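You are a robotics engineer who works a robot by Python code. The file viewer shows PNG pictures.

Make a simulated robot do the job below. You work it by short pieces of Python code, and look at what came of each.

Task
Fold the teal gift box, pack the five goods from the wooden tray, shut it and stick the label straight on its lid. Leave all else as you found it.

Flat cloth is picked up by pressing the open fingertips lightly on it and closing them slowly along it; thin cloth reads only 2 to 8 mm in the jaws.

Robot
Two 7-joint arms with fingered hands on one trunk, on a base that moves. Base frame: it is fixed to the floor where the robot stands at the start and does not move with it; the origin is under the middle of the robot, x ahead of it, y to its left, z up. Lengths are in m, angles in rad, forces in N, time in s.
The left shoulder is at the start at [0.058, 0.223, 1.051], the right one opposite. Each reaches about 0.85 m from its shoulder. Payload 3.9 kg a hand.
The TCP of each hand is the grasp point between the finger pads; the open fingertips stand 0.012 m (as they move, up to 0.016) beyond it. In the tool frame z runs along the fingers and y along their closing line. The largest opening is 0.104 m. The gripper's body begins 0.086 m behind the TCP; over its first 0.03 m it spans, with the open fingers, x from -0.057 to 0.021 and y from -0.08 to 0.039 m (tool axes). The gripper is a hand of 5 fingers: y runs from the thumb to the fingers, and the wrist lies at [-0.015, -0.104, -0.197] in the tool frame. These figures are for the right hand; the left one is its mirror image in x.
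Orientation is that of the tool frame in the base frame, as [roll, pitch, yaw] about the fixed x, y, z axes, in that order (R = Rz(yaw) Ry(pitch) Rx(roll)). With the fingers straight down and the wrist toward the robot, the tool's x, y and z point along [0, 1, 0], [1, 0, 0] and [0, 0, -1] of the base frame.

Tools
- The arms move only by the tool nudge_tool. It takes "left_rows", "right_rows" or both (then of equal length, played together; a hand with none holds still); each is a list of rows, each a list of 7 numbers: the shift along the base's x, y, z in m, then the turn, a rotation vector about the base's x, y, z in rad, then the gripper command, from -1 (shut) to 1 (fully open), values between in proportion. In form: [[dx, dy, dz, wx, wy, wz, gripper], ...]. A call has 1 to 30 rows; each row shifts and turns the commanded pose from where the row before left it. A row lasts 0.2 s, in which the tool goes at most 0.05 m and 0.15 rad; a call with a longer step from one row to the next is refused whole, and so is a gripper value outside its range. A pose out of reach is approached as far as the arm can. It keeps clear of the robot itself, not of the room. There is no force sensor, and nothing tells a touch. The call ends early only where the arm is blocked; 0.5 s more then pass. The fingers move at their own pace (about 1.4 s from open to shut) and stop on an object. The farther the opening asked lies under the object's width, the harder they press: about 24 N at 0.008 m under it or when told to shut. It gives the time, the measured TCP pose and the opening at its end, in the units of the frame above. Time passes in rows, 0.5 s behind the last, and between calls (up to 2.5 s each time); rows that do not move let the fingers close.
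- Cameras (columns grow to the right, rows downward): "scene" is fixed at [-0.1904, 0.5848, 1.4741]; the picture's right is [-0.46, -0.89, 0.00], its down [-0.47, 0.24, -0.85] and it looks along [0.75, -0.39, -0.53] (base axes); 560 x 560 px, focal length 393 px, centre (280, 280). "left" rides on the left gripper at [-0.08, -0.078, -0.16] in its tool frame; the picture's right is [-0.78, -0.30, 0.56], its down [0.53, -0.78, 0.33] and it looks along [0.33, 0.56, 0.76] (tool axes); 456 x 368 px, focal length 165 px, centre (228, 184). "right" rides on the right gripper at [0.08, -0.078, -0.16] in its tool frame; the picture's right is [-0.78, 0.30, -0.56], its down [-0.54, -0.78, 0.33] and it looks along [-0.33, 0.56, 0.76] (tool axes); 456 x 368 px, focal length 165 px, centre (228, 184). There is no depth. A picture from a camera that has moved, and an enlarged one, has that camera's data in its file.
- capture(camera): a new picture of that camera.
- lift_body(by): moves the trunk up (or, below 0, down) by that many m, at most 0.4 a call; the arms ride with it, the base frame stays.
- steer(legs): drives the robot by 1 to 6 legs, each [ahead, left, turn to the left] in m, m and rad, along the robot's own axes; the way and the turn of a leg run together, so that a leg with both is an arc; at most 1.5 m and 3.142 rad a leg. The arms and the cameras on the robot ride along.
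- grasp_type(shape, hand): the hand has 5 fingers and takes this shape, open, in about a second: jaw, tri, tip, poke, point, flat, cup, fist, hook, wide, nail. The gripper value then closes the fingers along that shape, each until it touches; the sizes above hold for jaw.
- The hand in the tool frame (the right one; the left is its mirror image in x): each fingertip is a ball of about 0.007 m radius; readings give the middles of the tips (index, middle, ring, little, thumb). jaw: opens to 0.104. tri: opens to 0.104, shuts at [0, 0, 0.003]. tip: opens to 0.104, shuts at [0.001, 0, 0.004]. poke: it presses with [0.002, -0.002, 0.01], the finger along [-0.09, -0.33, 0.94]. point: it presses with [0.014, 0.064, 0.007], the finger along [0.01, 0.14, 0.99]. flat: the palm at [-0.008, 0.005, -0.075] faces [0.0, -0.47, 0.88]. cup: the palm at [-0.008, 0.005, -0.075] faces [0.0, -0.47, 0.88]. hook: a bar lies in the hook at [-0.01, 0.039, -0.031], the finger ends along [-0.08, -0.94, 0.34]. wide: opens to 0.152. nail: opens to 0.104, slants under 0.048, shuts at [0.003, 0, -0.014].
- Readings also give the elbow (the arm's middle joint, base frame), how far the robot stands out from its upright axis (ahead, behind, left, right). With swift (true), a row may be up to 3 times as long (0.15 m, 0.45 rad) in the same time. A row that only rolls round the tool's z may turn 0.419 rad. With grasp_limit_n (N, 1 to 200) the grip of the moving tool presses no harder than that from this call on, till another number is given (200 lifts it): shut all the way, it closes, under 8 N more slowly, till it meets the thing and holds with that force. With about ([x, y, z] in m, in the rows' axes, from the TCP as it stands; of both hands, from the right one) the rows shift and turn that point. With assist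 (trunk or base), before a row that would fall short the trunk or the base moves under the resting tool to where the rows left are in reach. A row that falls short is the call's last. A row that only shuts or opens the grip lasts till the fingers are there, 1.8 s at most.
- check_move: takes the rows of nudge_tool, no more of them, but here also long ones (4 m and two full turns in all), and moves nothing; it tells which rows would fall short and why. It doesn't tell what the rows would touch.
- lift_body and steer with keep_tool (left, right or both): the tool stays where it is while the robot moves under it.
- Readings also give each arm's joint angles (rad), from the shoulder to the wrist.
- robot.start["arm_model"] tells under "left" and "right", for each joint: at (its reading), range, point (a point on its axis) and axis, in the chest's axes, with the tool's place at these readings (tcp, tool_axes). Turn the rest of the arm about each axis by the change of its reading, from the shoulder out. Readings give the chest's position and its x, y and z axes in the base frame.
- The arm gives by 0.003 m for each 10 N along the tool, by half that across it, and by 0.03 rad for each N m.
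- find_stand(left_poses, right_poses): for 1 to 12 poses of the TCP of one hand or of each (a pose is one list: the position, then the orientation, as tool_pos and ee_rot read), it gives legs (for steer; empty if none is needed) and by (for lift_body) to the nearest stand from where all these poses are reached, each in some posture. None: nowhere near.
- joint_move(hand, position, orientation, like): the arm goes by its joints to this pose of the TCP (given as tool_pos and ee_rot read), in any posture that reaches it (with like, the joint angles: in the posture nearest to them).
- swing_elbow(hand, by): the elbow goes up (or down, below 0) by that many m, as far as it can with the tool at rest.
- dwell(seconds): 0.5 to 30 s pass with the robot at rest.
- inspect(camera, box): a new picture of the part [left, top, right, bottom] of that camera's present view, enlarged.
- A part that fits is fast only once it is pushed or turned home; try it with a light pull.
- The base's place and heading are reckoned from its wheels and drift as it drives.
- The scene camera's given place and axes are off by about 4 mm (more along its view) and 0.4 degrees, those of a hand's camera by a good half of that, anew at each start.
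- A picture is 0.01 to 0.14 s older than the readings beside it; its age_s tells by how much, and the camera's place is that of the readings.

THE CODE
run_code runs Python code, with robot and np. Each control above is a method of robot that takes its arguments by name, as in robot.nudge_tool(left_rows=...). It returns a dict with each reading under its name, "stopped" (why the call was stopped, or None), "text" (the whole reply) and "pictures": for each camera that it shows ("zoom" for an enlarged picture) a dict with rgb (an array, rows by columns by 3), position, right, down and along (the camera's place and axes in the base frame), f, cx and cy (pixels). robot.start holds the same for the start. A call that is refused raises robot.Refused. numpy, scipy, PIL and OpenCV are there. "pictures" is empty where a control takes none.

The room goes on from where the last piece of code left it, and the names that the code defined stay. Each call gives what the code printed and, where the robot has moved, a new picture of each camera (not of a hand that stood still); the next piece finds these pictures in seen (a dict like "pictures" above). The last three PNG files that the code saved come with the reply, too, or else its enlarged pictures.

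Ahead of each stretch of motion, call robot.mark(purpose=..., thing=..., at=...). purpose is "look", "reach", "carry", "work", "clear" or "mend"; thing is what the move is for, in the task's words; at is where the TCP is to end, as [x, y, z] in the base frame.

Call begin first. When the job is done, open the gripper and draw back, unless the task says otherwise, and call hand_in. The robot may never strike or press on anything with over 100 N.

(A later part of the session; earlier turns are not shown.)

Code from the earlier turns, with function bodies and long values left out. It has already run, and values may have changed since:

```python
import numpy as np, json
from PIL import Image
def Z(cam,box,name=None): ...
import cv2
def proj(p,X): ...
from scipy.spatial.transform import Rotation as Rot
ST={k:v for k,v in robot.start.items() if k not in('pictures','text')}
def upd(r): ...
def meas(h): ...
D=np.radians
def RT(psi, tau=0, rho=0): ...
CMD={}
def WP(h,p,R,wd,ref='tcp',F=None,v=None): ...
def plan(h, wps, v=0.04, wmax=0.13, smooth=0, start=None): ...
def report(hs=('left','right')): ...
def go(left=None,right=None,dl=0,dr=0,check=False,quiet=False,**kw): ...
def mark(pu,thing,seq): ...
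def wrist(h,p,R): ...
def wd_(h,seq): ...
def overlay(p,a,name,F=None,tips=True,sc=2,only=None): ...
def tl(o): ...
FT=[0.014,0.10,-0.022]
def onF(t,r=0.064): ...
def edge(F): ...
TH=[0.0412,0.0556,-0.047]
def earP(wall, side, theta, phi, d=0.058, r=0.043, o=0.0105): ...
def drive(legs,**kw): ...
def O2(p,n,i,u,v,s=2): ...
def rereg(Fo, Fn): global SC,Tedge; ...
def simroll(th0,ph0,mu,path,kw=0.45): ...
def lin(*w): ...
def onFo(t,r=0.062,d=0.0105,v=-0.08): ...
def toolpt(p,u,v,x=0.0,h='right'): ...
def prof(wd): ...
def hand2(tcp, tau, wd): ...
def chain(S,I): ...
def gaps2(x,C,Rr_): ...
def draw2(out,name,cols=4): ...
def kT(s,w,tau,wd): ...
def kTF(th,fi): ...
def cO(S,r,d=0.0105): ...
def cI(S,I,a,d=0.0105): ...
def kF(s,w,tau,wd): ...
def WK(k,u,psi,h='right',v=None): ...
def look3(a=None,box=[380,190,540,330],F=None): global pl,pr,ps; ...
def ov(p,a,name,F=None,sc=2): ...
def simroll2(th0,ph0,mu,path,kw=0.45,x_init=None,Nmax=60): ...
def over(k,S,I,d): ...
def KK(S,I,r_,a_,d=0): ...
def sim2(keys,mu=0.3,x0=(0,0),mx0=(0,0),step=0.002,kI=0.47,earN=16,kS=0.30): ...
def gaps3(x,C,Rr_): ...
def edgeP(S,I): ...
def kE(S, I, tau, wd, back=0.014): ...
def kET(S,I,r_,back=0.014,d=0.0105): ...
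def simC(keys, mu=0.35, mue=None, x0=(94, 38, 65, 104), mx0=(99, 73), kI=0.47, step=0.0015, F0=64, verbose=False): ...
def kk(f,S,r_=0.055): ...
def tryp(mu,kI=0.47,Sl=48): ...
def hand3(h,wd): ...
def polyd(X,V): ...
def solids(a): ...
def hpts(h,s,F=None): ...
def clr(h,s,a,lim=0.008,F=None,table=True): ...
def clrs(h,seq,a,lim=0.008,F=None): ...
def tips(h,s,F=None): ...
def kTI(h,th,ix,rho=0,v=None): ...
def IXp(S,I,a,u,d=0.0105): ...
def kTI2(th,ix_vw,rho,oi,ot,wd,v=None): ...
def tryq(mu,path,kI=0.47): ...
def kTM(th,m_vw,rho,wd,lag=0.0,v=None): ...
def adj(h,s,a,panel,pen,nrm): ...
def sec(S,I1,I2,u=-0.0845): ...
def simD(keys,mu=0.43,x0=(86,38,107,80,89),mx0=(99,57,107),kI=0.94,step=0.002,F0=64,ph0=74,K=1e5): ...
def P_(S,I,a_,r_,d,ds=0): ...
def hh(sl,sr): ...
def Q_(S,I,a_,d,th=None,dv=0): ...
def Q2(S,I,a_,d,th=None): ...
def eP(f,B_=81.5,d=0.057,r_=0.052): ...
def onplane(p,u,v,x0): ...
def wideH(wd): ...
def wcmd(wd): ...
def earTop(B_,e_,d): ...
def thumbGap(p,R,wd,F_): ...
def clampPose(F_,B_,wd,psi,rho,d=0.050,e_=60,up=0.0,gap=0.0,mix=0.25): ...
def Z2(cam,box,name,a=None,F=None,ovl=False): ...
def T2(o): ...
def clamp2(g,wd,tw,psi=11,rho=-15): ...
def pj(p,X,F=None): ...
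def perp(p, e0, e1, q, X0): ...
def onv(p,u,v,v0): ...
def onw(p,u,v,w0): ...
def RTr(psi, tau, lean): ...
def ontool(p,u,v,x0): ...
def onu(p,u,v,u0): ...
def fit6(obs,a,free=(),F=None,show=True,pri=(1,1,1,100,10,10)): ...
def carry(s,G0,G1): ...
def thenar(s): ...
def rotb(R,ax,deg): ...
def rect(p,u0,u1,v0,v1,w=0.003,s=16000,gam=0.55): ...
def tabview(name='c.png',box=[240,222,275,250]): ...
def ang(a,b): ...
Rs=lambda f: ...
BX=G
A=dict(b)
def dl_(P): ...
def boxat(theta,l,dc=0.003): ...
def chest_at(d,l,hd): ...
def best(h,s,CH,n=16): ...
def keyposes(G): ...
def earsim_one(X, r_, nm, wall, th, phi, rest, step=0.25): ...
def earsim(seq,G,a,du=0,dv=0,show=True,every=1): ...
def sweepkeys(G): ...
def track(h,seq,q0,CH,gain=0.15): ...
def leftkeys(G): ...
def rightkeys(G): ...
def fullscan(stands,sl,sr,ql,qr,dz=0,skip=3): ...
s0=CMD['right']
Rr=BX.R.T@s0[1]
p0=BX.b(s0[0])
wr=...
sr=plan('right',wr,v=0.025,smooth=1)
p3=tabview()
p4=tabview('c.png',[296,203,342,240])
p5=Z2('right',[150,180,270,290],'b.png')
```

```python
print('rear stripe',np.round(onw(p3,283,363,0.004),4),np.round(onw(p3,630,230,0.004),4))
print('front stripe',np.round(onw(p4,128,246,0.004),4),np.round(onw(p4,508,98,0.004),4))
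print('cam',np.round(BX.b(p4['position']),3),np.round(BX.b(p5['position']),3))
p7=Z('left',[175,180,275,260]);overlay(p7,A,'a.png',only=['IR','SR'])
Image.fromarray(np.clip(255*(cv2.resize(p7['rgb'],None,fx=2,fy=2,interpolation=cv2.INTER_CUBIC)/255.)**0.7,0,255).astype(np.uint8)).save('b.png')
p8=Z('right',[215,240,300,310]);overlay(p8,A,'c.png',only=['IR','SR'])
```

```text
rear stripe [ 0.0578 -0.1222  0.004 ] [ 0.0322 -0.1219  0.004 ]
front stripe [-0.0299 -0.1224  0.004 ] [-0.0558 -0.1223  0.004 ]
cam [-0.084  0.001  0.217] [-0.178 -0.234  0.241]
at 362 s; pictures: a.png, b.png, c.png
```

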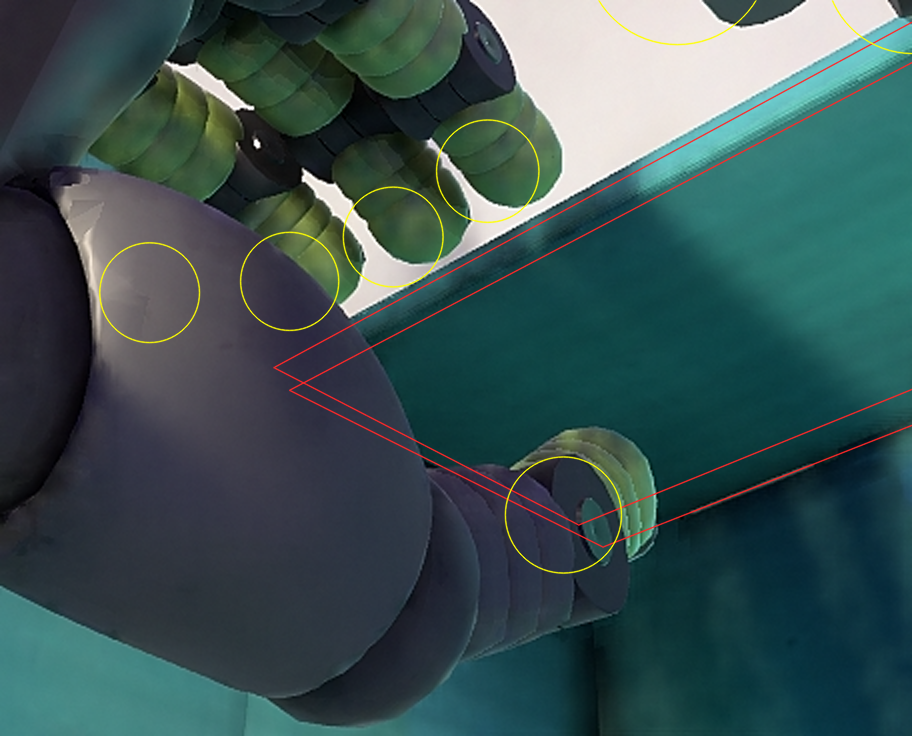

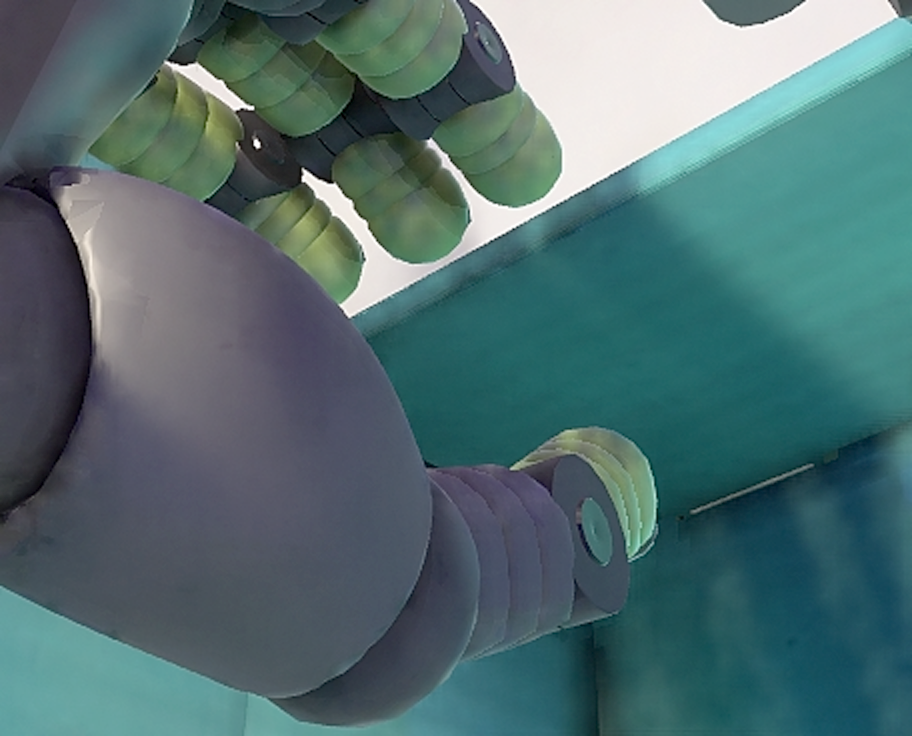

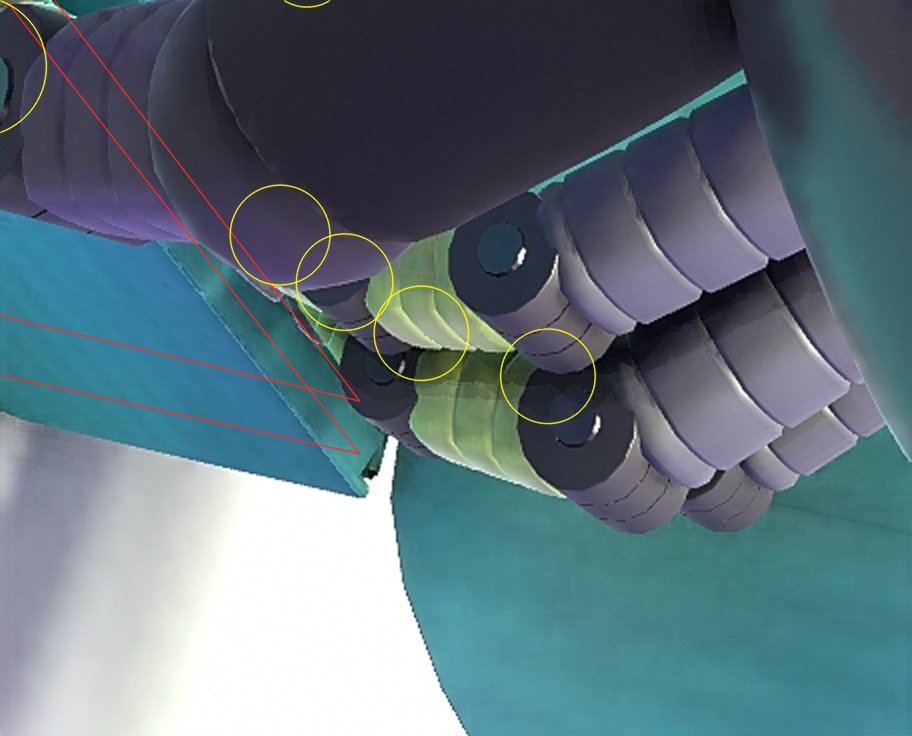

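```python
wl=[WP('left',[0.012,-0.075,0.122],RT(-80,15,2),0.035),WP('left',[-0.005,0.14,0.118],RT(-72,5),0.035),WP('left',[0.02,0.235,0.085],RT(-70,0),0.035),WP('left',[0.035,0.252,0.028],RT(-70,0),0.035)]
sl=plan('left',wl,v=0.04,smooth=1);clrs('left',sl,A);print([round(hh(s,CMD['right'])[0],3) for s in sl])
go(left=sl,check=True)
PALM=np.array([-0.008,0.005,-0.075])
def palmW(u,v,w,psi=90,tau=20,F=None,h='right',vv=None): return WP(h,[u,v,w],RT(psi,tau),CMD[h][2],ref=PALM*[1 if h=='right' else -1,1,1],F=F,v=vv)
for psi in (90,80):
    sr=plan('right',[palmW(-0.02,-0.124,0.135,psi),palmW(0,-0.124,0.10,psi),palmW(0,-0.121,0.065,psi)],v=0.03);wd_('right',sr);go(right=sr,check=True)
    s=sr[-2];print('tips',np.round(BX.b(s[0]+s[1]@np.array(FT)),3),np.round(BX.b(s[0]+s[1]@np.array(TH)),3),'wrist',np.round(BX.b(wrist('right',s[0],s[1])),3),'cam',np.round(BX.b(s[0]+s[1]@[0.08,-0.08,-0.165]),3))
```

```text
0 [ 0.015 -0.074  0.114] 0.603 {}
1 [ 0.009 -0.04   0.121] 0.585 {}
2 [ 0.006 -0.002  0.121] 0.568 {}
3 [0.003 0.036 0.12 ] 0.554 {}
4 [0.    0.075 0.119] 0.542 {}
5 [-0.002  0.113  0.118] 0.532 {}
6 [-0.     0.15   0.112] 0.528 {}
7 [0.007 0.186 0.102] 0.532 {}
8 [0.016 0.217 0.086] 0.54 {}
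9 [0.026 0.239 0.061] 0.548 {}
10 [0.035 0.252 0.028] 0.558 {}
[np.float64(0.037), np.float64(0.037), np.float64(0.057), np.float64(0.088), np.float64(0.121), np.float64(0.156), np.float64(0.191), np.float64(0.226), np.float64(0.259), np.float64(0.284), np.float64(0.305)]
11 rows: every row is in reach
left fingertips at the last pose, as now bent (base frame): [[0.617, -0.108, 0.826], [0.633, -0.102, 0.826], [0.649, -0.095, 0.83], [0.663, -0.092, 0.842], [0.605, -0.063, 0.827]]
right wrist dist [0.594 0.614 0.634 0.653 0.669 0.68  0.683]
7 rows: right hand would fall short: row 4, 5, 6 (row 4: joint 4 at its end (1 is at the shoulder); short by 0.019 m and 0.122 rad; the last pose is in reach with the trunk moved by -0.1 m; with assist the robot looks for a place from which the rows are in reach)
right fingertips at the last pose, as now bent (base frame): [[0.581, -0.405, 0.802], [0.598, -0.403, 0.802], [0.614, -0.404, 0.806], [0.63, -0.405, 0.818], [0.59, -0.471, 0.779]]
tips [-0.022 -0.016  0.075] [-0.049 -0.066  0.083] wrist [ 0.007 -0.267  0.169] cam [-0.088 -0.234  0.147]
right wrist dist [0.588 0.602 0.615 0.627 0.641 0.655 0.659]
7 rows: right hand would fall short: row 5, 6 (row 5: the arm is stretched; short by 0.018 m and 0.035 rad; the last pose is in reach with the trunk moved by -0.15 m; with assist the robot looks for a place from which the rows are in reach)
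right fingertips at the last pose, as now bent (base frame): [[0.591, -0.403, 0.802], [0.608, -0.405, 0.802], [0.623, -0.408, 0.806], [0.639, -0.412, 0.818], [0.588, -0.47, 0.779]]
tips [-0.003 -0.014  0.077] [-0.039 -0.059  0.086] wrist [-0.018 -0.267  0.172] cam [-0.106 -0.217  0.15 ]
at 362 s; pictures: scene
```

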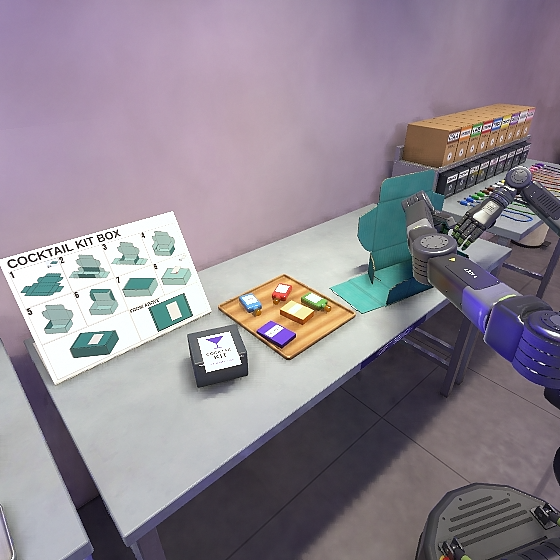

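```python
def palmW(u,v,w,psi=90,slope=8,F=None,h='right',vv=None,side=-1):
    # palm level, then sloped down toward the box's inside
    R=Rot.from_euler('x',D(slope*side)).as_matrix()@RT(psi,28)
    return WP(h,[u,v,w],R,CMD[h][2],ref=PALM*[1 if h=='right' else -1,1,1],F=F,v=vv)
for psi in (65,55):
    sr=plan('right',[palmW(-0.03,-0.124,0.135,psi),palmW(-0.015,-0.124,0.10,psi),palmW(-0.015,-0.121,0.065,psi)],v=0.03);wd_('right',sr);go(right=sr,check=True)
    s=palmW(-0.015,-0.124,0.084,psi);f_=lambda t:np.round(BX.b(s[0]+s[1]@np.array(t)),3)
    print('tips',f_(FT),f_(TH),f_([-0.055,0.085,-0.035]),'wrist',f_([-0.015,-0.104,-0.197]),'cam',f_([0.08,-0.08,-0.165]),'n',np.round(BX.R.T@s[1]@[0,-0.47,0.88],2))
```

```text
right wrist dist [0.577 0.579 0.58  0.581 0.582 0.582 0.591 0.6   0.604]
9 rows: every row is in reach
right fingertips at the last pose, as now bent (base frame): [[0.594, -0.404, 0.802], [0.61, -0.41, 0.803], [0.624, -0.417, 0.808], [0.637, -0.425, 0.821], [0.576, -0.468, 0.778]]
tips [ 0.011 -0.017  0.067] [-0.035 -0.052  0.073] [ 0.065 -0.063  0.078] wrist [-0.074 -0.257  0.16 ] cam [-0.144 -0.187  0.133] n [-0.   -0.14 -0.99]
right wrist dist [0.573 0.572 0.569 0.567 0.564 0.56  0.557 0.564 0.575 0.579]
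10 rows: every row is in reach
right fingertips at the last pose, as now bent (base frame): [[0.605, -0.407, 0.802], [0.62, -0.415, 0.804], [0.632, -0.425, 0.809], [0.644, -0.435, 0.822], [0.577, -0.467, 0.778]]
tips [ 0.029 -0.024  0.068] [-0.022 -0.049  0.073] [ 0.075 -0.078  0.08 ] wrist [-0.097 -0.245  0.158] cam [-0.154 -0.164  0.13 ] n [-0.   -0.14 -0.99]
at 362 s; pictures: scene
```

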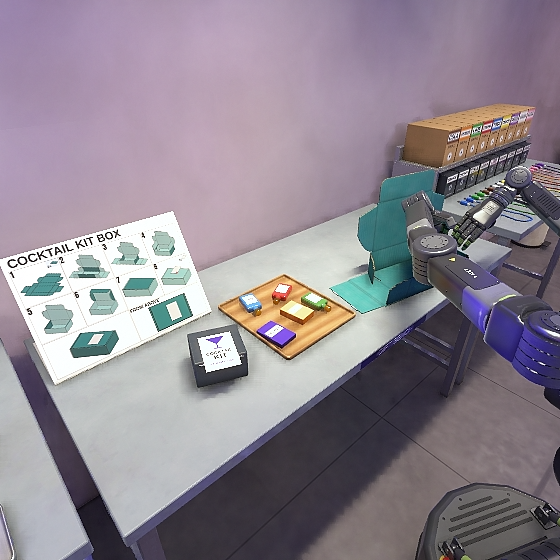

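```python
mark('reach','left panel of the teal gift box',sl)
go(left=sl,quiet=True)
sr=plan('right',[palmW(-0.035,-0.126,0.14,72),palmW(-0.015,-0.124,0.108,67)],v=0.03,smooth=1)
mark('reach','top of the right wall',sr)
upd(robot.grasp_type(shape='flat',hand='right'));CMD['right'][2]=0.104
sr=[(p,R,0.104) for p,R,w in sr]
go(right=sr)
print(ST['right_fingertips'])
pl=robot.capture(camera='left')['pictures']['left'];print(np.round(proj(pl,BX.w(np.array([[0.044,-0.121,0.004],[-0.044,-0.121,0.004],[0,-0.124,0.084]]))),0))
```

```text
left tcp [0.035  0.2526 0.0294] err mm [-0.   0.6  1.4] rot deg [-0.2 -0.  -0. ] w 0.0346 elbow [-0.261  0.497  0.238] q [1.679, 0.794, -1.539, 1.115, 1.986, -1.051, -0.798]
    idx [0.0379 0.2275 0.0255] mid [0.0536 0.2333 0.0256] thumb [0.0269 0.2763 0.0263]
right tcp [-0.0111 -0.1025  0.034 ] err mm [-0.7 -0.1 -1.7] rot deg [-0.1  0.2 -0.1] w 0.0 elbow [-0.37  -0.232  0.142] q [1.333, 0.248, -0.583, 0.737, 1.567, -1.367, -1.255]
    idx [ 0.0066 -0.0218  0.0886] mid [ 0.0327 -0.0206  0.0887] thumb [-0.0384 -0.0523  0.096 ]
t 369.3 chest [-0.0458, -0.2386, 1.0579]
[[0.0122, 0.0955, -0.0234], [-0.0114, 0.1056, -0.0184], [-0.0329, 0.0969, -0.0226], [-0.0557, 0.0765, -0.0366], [0.0414, 0.0559, -0.0477]]
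[[230.  54.]
 [267.  25.]
 [225.  -6.]]
at 369 s; pictures: scene, right, left
```

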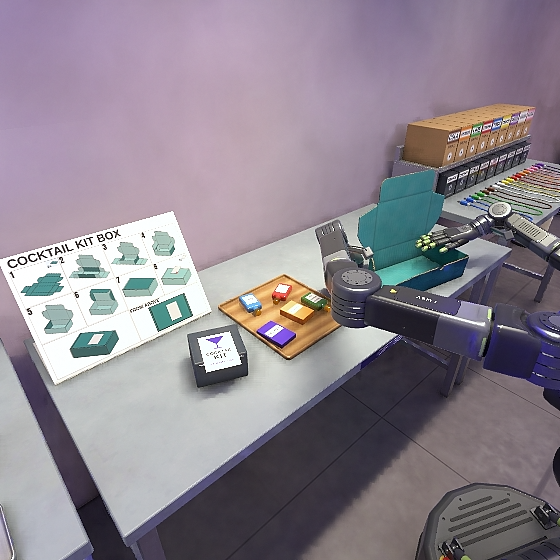

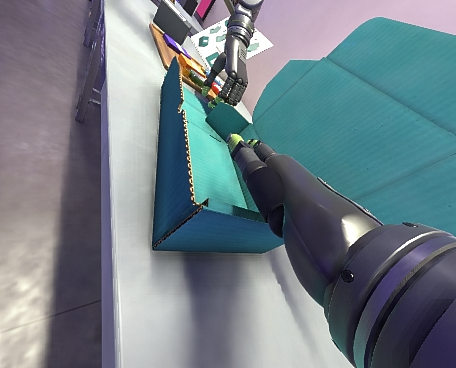

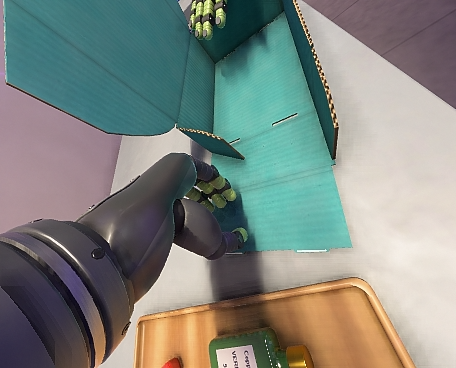

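```python
pa=Z2('right',[180,150,320,263],'a.png')
pb=tabview('b.png',[210,10,290,74])
pc=Z2('scene',[410,220,475,285],'c.png')
```

```text
at 369 s; pictures: a.png, b.png, c.png
```

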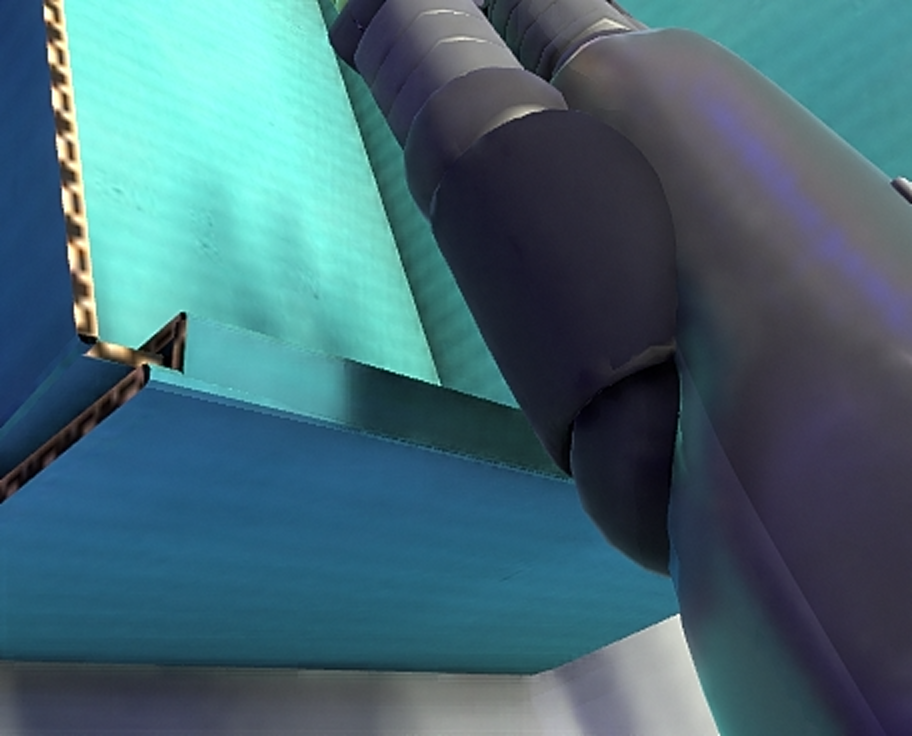

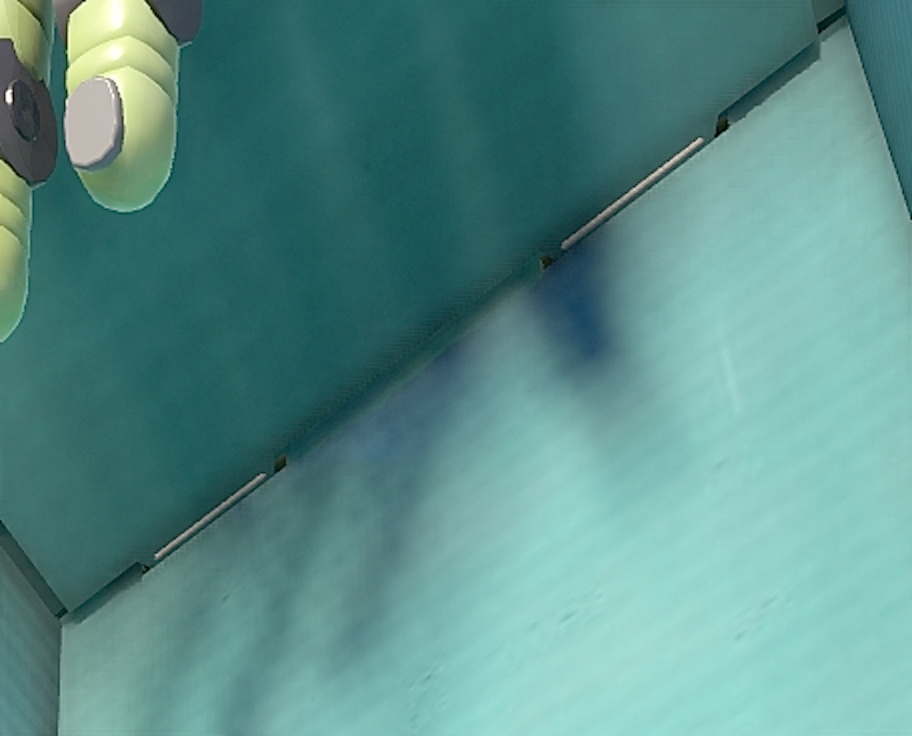

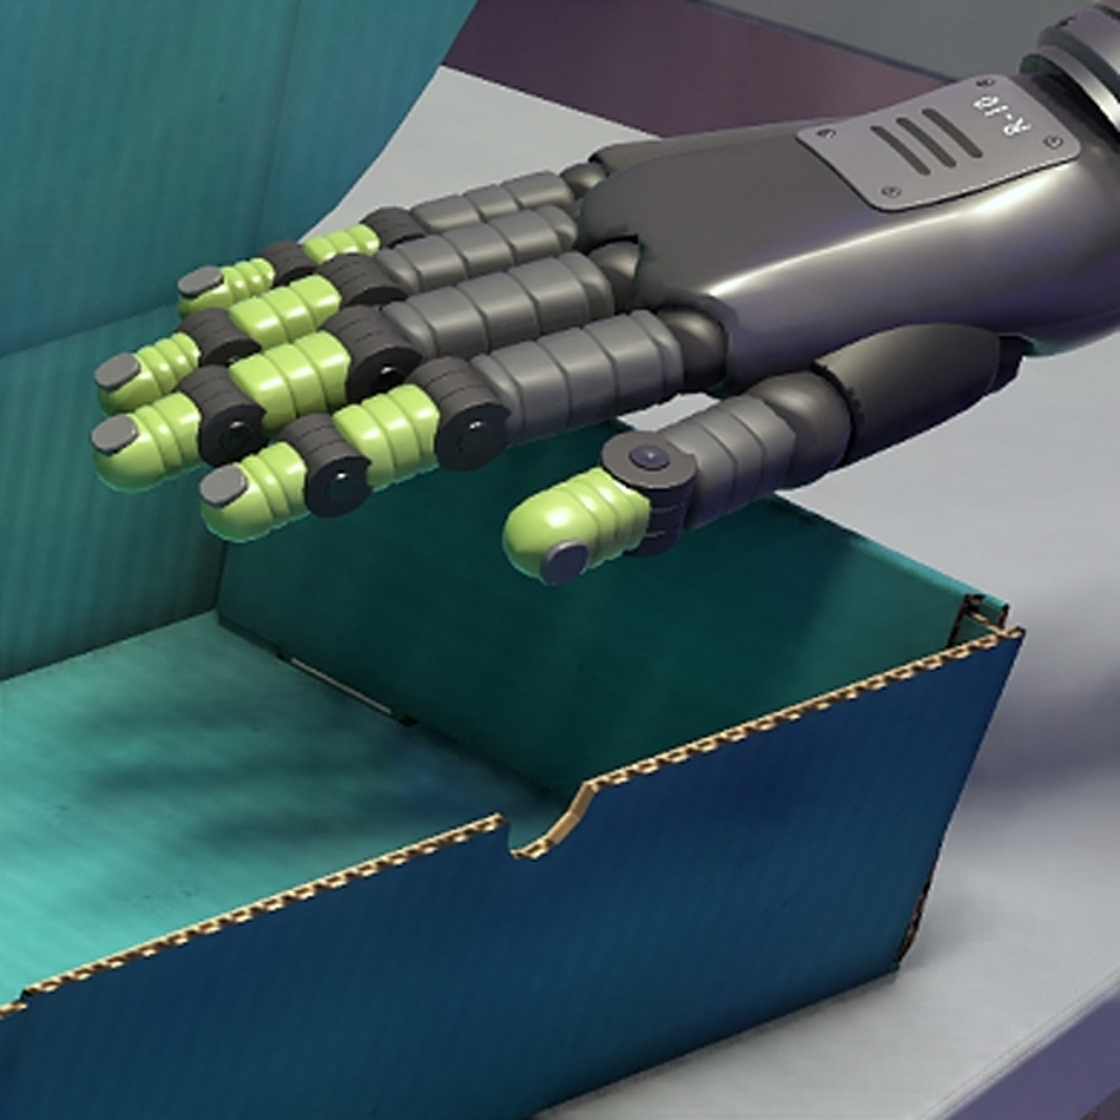

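```python
print(np.round(onu(pa,150,370,-0.0845),4),np.round(onu(pa,183,314,-0.080),4))
def flat(seq): return [(p,R,0.104) for p,R,w in seq]
sr=flat(plan('right',[palmW(-0.015,-0.1235,0.088,67)],v=0.006))
mark('work','top of the right wall',sr)
go(right=sr)
pa=Z2('right',[180,150,320,263],'a.png')
pb=tabview('b.png',[210,10,290,74])
print(ST['right_fingertips'])
```

```text
[-0.0845 -0.1356  0.0868] [-0.08   -0.1286  0.0875]
left tcp [0.0346 0.2526 0.0297] err mm [-0.4  0.6  1.7] rot deg [-0.3 -0.1 -0. ] w 0.0346 elbow [-0.261  0.497  0.238] q [1.677, 0.794, -1.539, 1.114, 1.986, -1.051, -0.798]
    idx [0.0375 0.2276 0.0258] mid [0.0532 0.2334 0.0259] thumb [0.0265 0.2763 0.0266]
right tcp [-0.0113 -0.1033  0.0182] err mm [-1.  -1.4  2.5] rot deg [-0.2  0.2  0.1] w 0.0 elbow [-0.374 -0.227  0.139] q [1.319, 0.236, -0.578, 0.695, 1.566, -1.356, -1.3]
    idx [ 0.0061 -0.0224  0.0727] mid [ 0.0322 -0.0212  0.0728] thumb [-0.0367 -0.0531  0.0801]
t 370.6 chest [-0.0458, -0.2384, 1.0589]
[[0.0122, 0.0955, -0.0234], [-0.0114, 0.1056, -0.0184], [-0.0329, 0.0969, -0.0226], [-0.0554, 0.0758, -0.0363], [0.0394, 0.0566, -0.0473]]
at 371 s; pictures: scene, right, a.png, b.png
```

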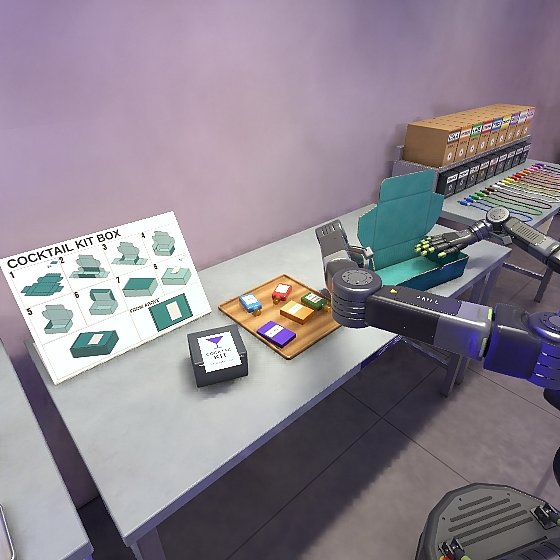

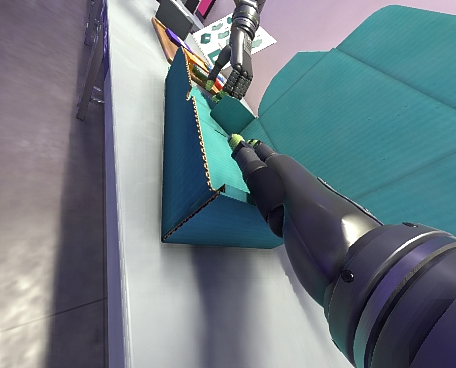

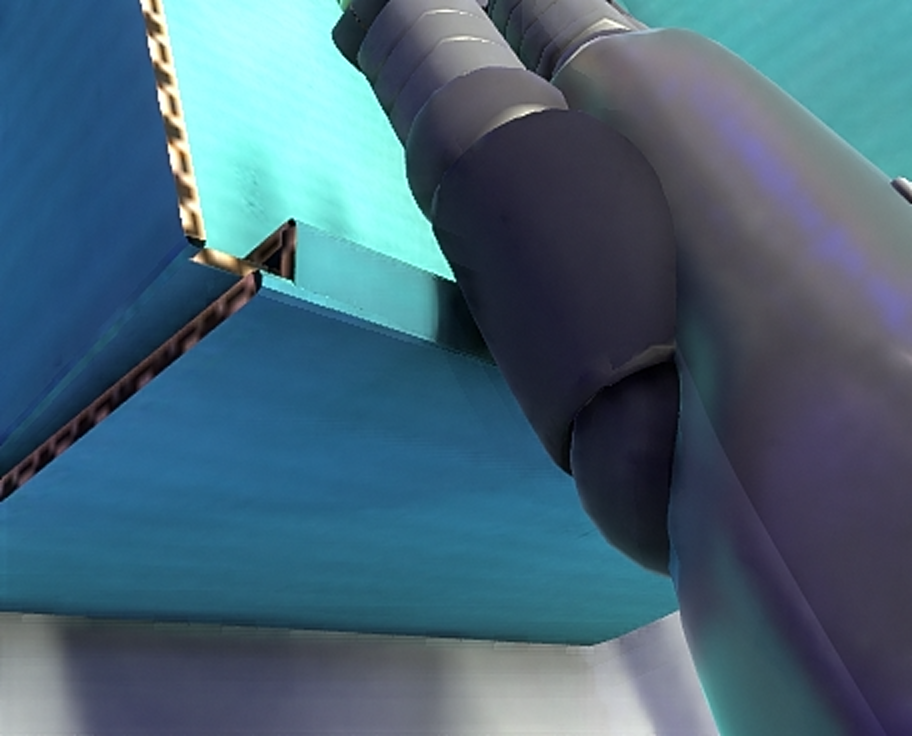

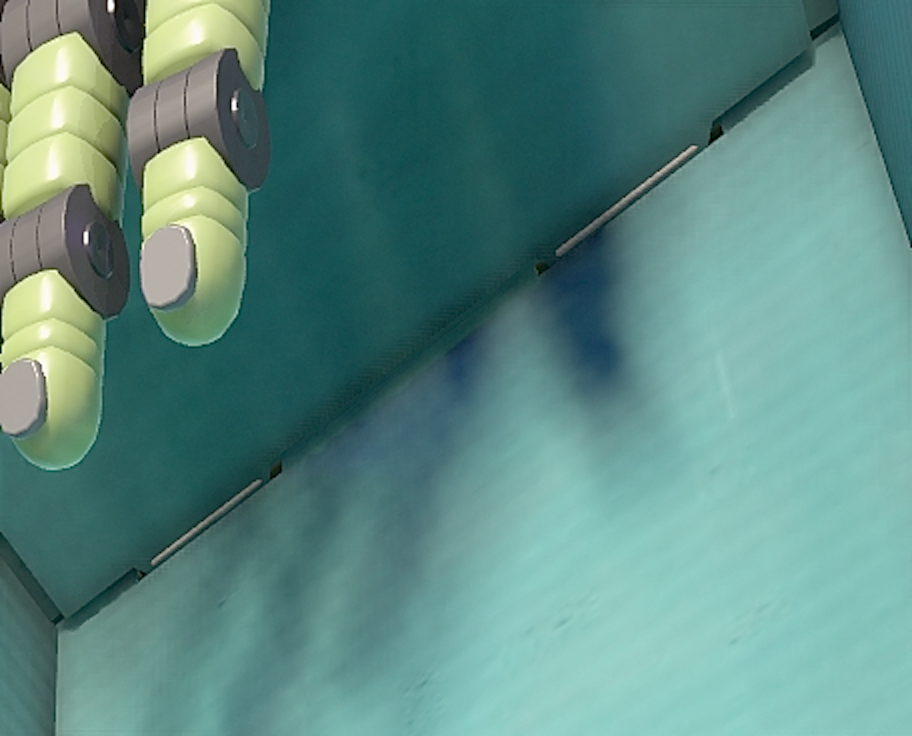

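```python
sr=flat(plan('right',[palmW(-0.014,-0.121,0.0765,67)],v=0.004))
go(right=sr)
pa=Z2('right',[180,150,320,263],'a.png')
pb=tabview('b.png',[210,10,290,74])
print(ST['right_fingertips'])
```

```text
left tcp [0.0332 0.2515 0.0299] err mm [-1.8 -0.5  1.9] rot deg [-0.3 -0.1 -0. ] w 0.0346 elbow [-0.257  0.495  0.235] q [1.676, 0.789, -1.539, 1.105, 1.988, -1.052, -0.803]
    idx [0.0362 0.2264 0.026 ] mid [0.0518 0.2322 0.0261] thumb [0.0251 0.2752 0.0268]
right tcp [-0.0104 -0.1033  0.0161] err mm [-1.1 -3.9 11.9] rot deg [-0.2  0.2  0.1] w 0.0 elbow [-0.369 -0.225  0.135] q [1.323, 0.227, -0.578, 0.675, 1.562, -1.353, -1.311]
    idx [ 0.007  -0.0224  0.0706] mid [ 0.0331 -0.0212  0.0707] thumb [-0.0363 -0.0518  0.0777]
t 371.8 chest [-0.0484, -0.237, 1.0583]
[[0.0122, 0.0955, -0.0234], [-0.0114, 0.1056, -0.0184], [-0.0329, 0.0969, -0.0226], [-0.0554, 0.0758, -0.0363], [0.0404, 0.0574, -0.0467]]
at 372 s; pictures: scene, a.png, b.png
```

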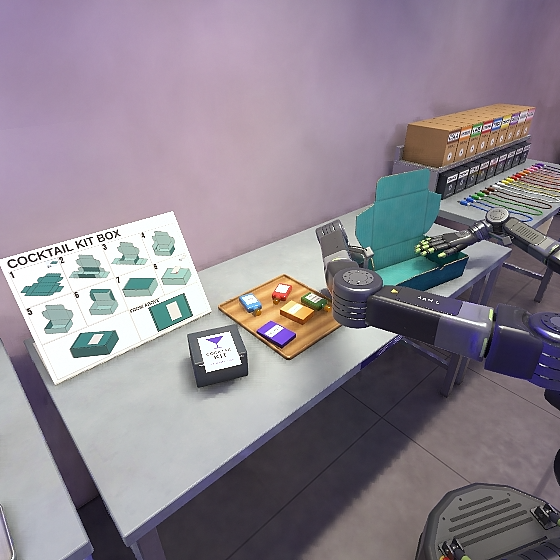

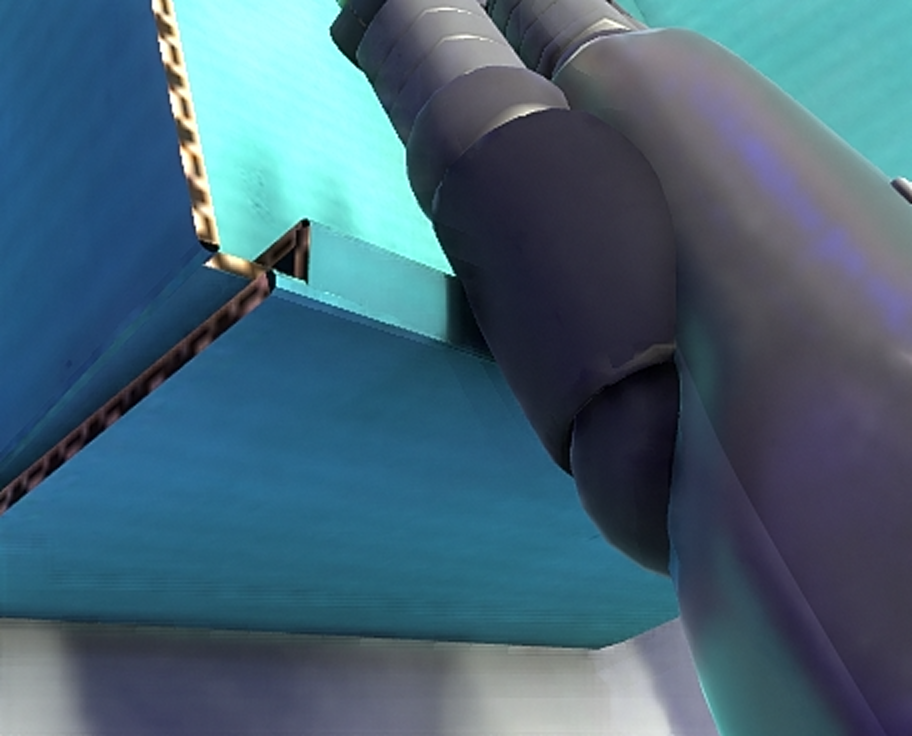

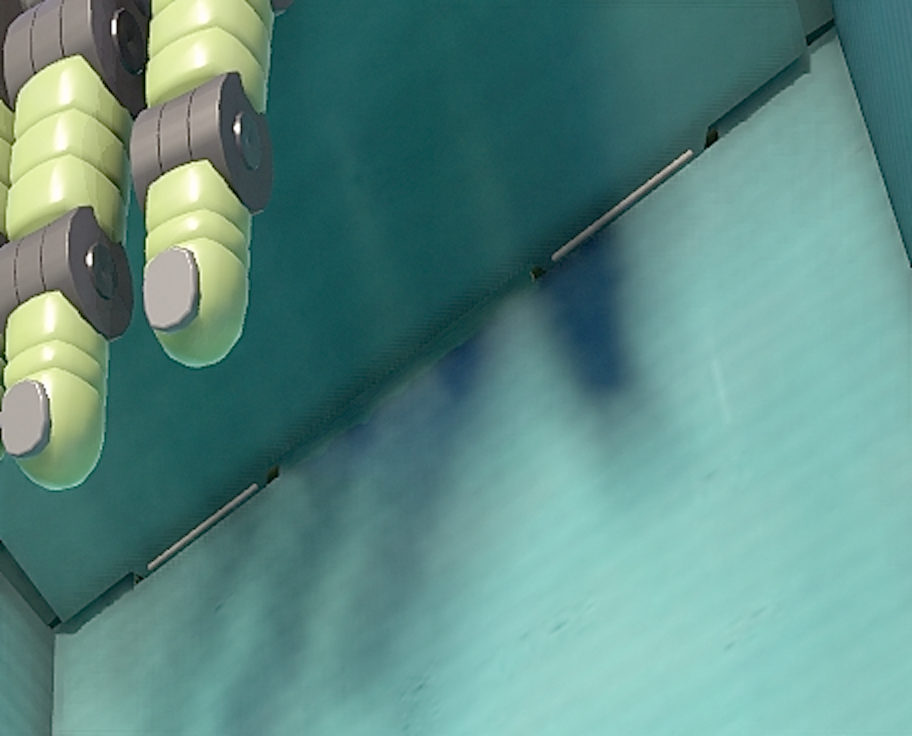

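```python
pa=Z2('left',[290,232,334,268],'a.png')
pb=tabview('b.png',[254,14,280,35])
pc=Z2('left',[262,105,306,141],'c.png')
```

```text
at 372 s; pictures: a.png, b.png, c.png
```

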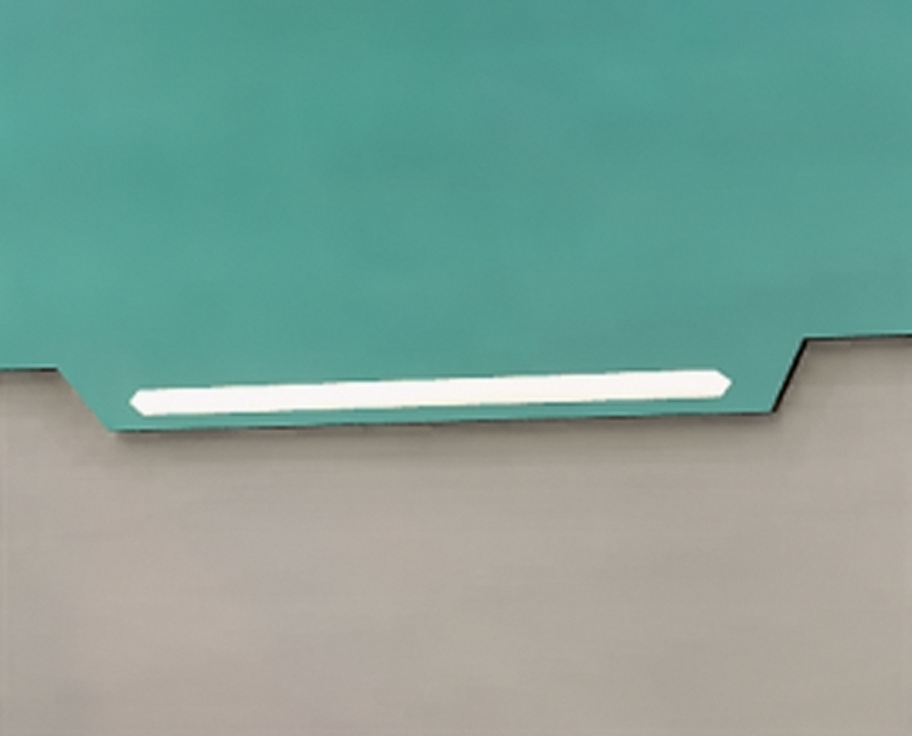

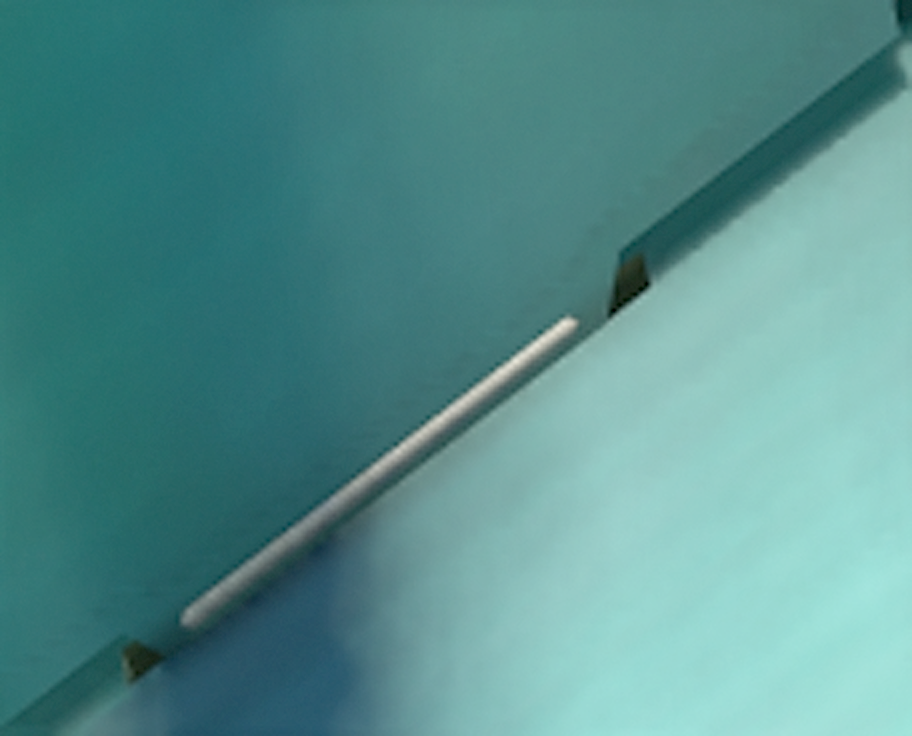

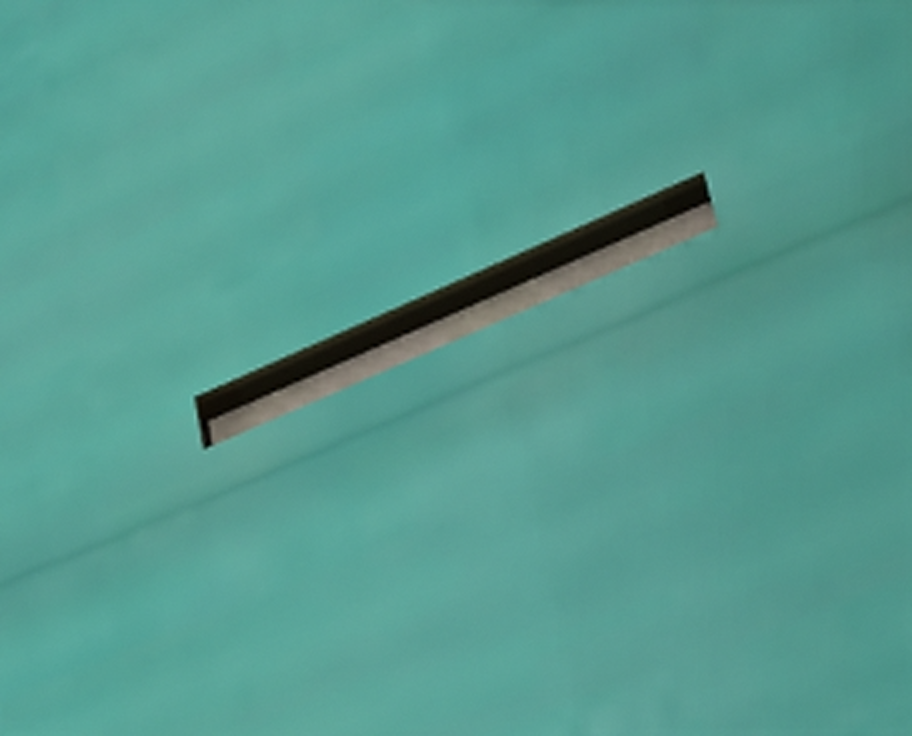

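```python
sr=flat(plan('right',[palmW(-0.015,-0.123,0.088,67)],v=0.006))
mark('work','inner right wall and its top',sr)
go(right=sr,quiet=True)
upd(robot.grasp_type(shape='hook',hand='right'));report(('right',))
print(ST['right_fingertips']);q,R=meas('right');print(np.round(BX.b(q+np.array(ST['right_fingertips'])@R.T),4))
pa=Z2('right',[180,150,320,263],'a.png')
pb=tabview('b.png',[200,0,290,73])
pc=Z2('scene',[410,220,475,285],'c.png')
```

```text
right tcp [-0.0119 -0.1013  0.0204] err mm [-1.6  0.1  4.7] rot deg [-0.1  0.2  0.2] w 0.0401 elbow [-0.37  -0.23   0.137] q [1.321, 0.234, -0.574, 0.702, 1.56, -1.36, -1.293]
    idx [-0.0095 -0.0709  0.0454] mid [ 0.0102 -0.073   0.0428] thumb [-0.047  -0.0519  0.077 ]
t 373.4 chest [-0.0458, -0.2375, 1.0586]
[[0.0081, 0.0361, -0.0137], [-0.0107, 0.0401, -0.0084], [-0.0278, 0.0323, -0.0149], [-0.0479, 0.0277, -0.0264], [0.0483, 0.0508, -0.0442]]
[[-0.0095 -0.0709  0.0454]
 [ 0.0102 -0.073   0.0428]
 [ 0.0221 -0.0883  0.0471]
 [ 0.037  -0.1035  0.0573]
 [-0.047  -0.0519  0.077 ]]
at 374 s; pictures: scene, right, a.png, b.png, c.png
```

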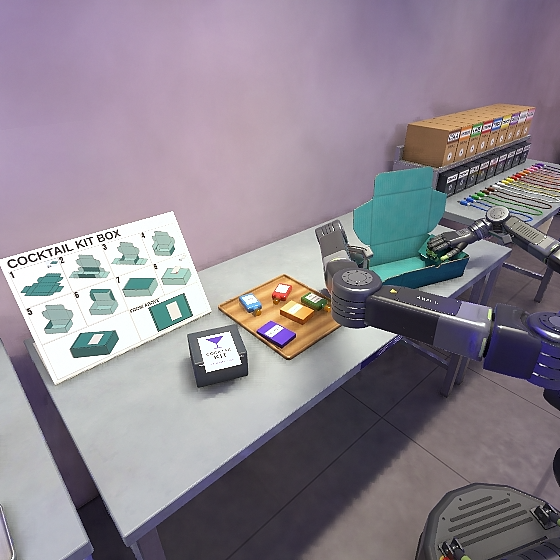

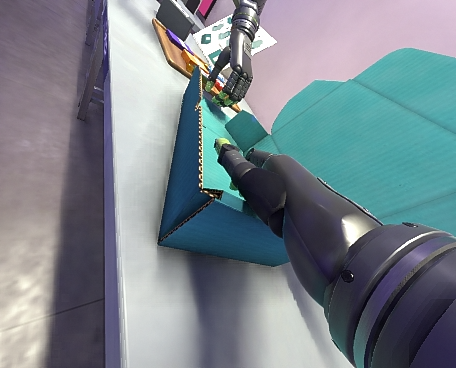

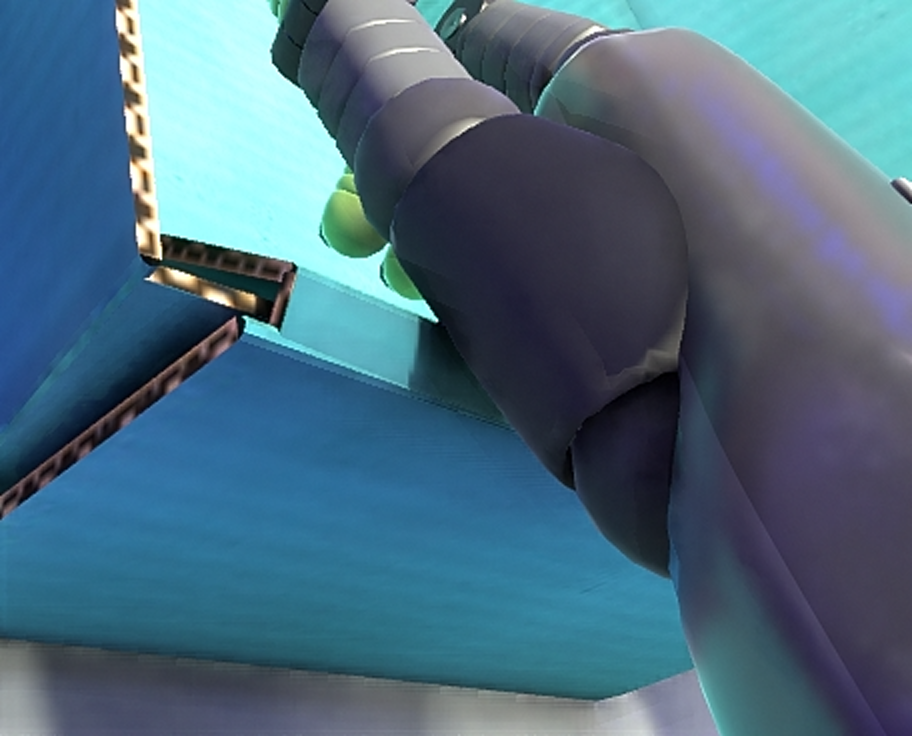

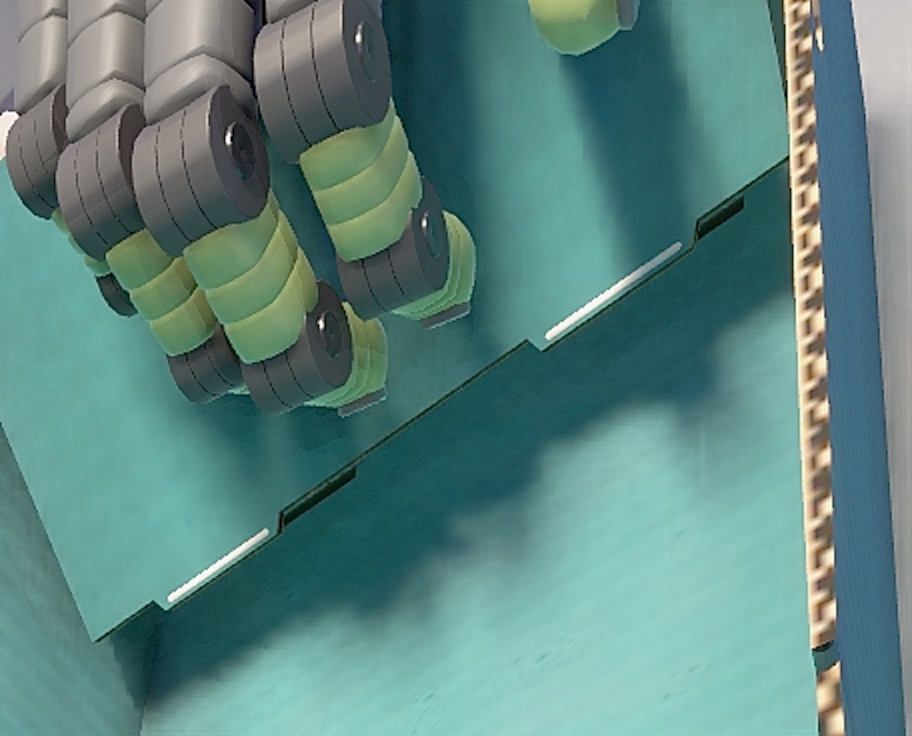

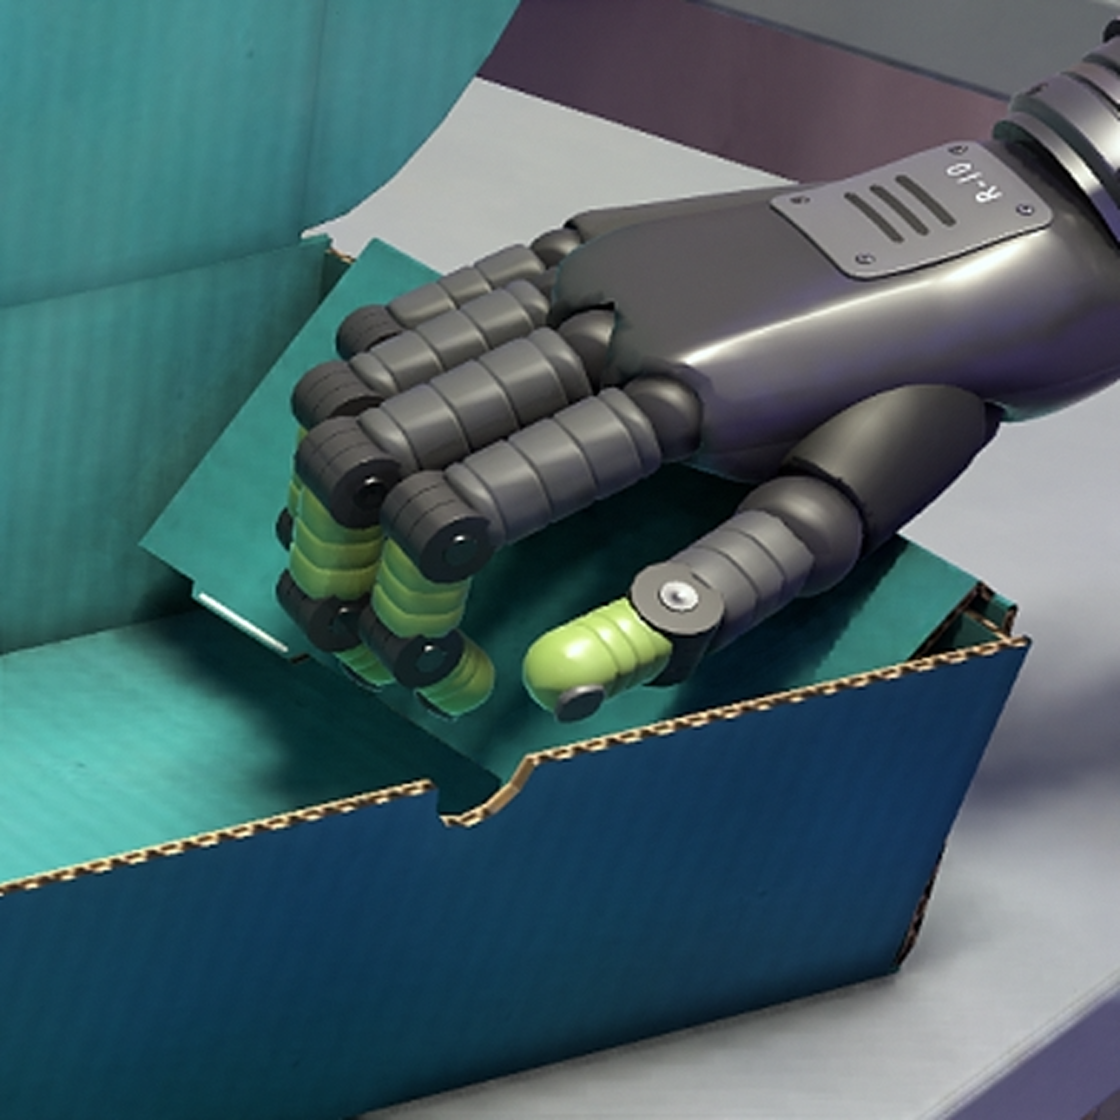

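```python
pl=robot.capture(camera='left')['pictures']['left'];overlay(pl,A,'l.png')
pr=robot.capture(camera='right')['pictures']['right'];overlay(pr,A,'r.png')
p1=Z2('scene',[330,160,490,320],'s.png',ovl=True)
```

```text
at 374 s; pictures: l.png, r.png, s.png
```

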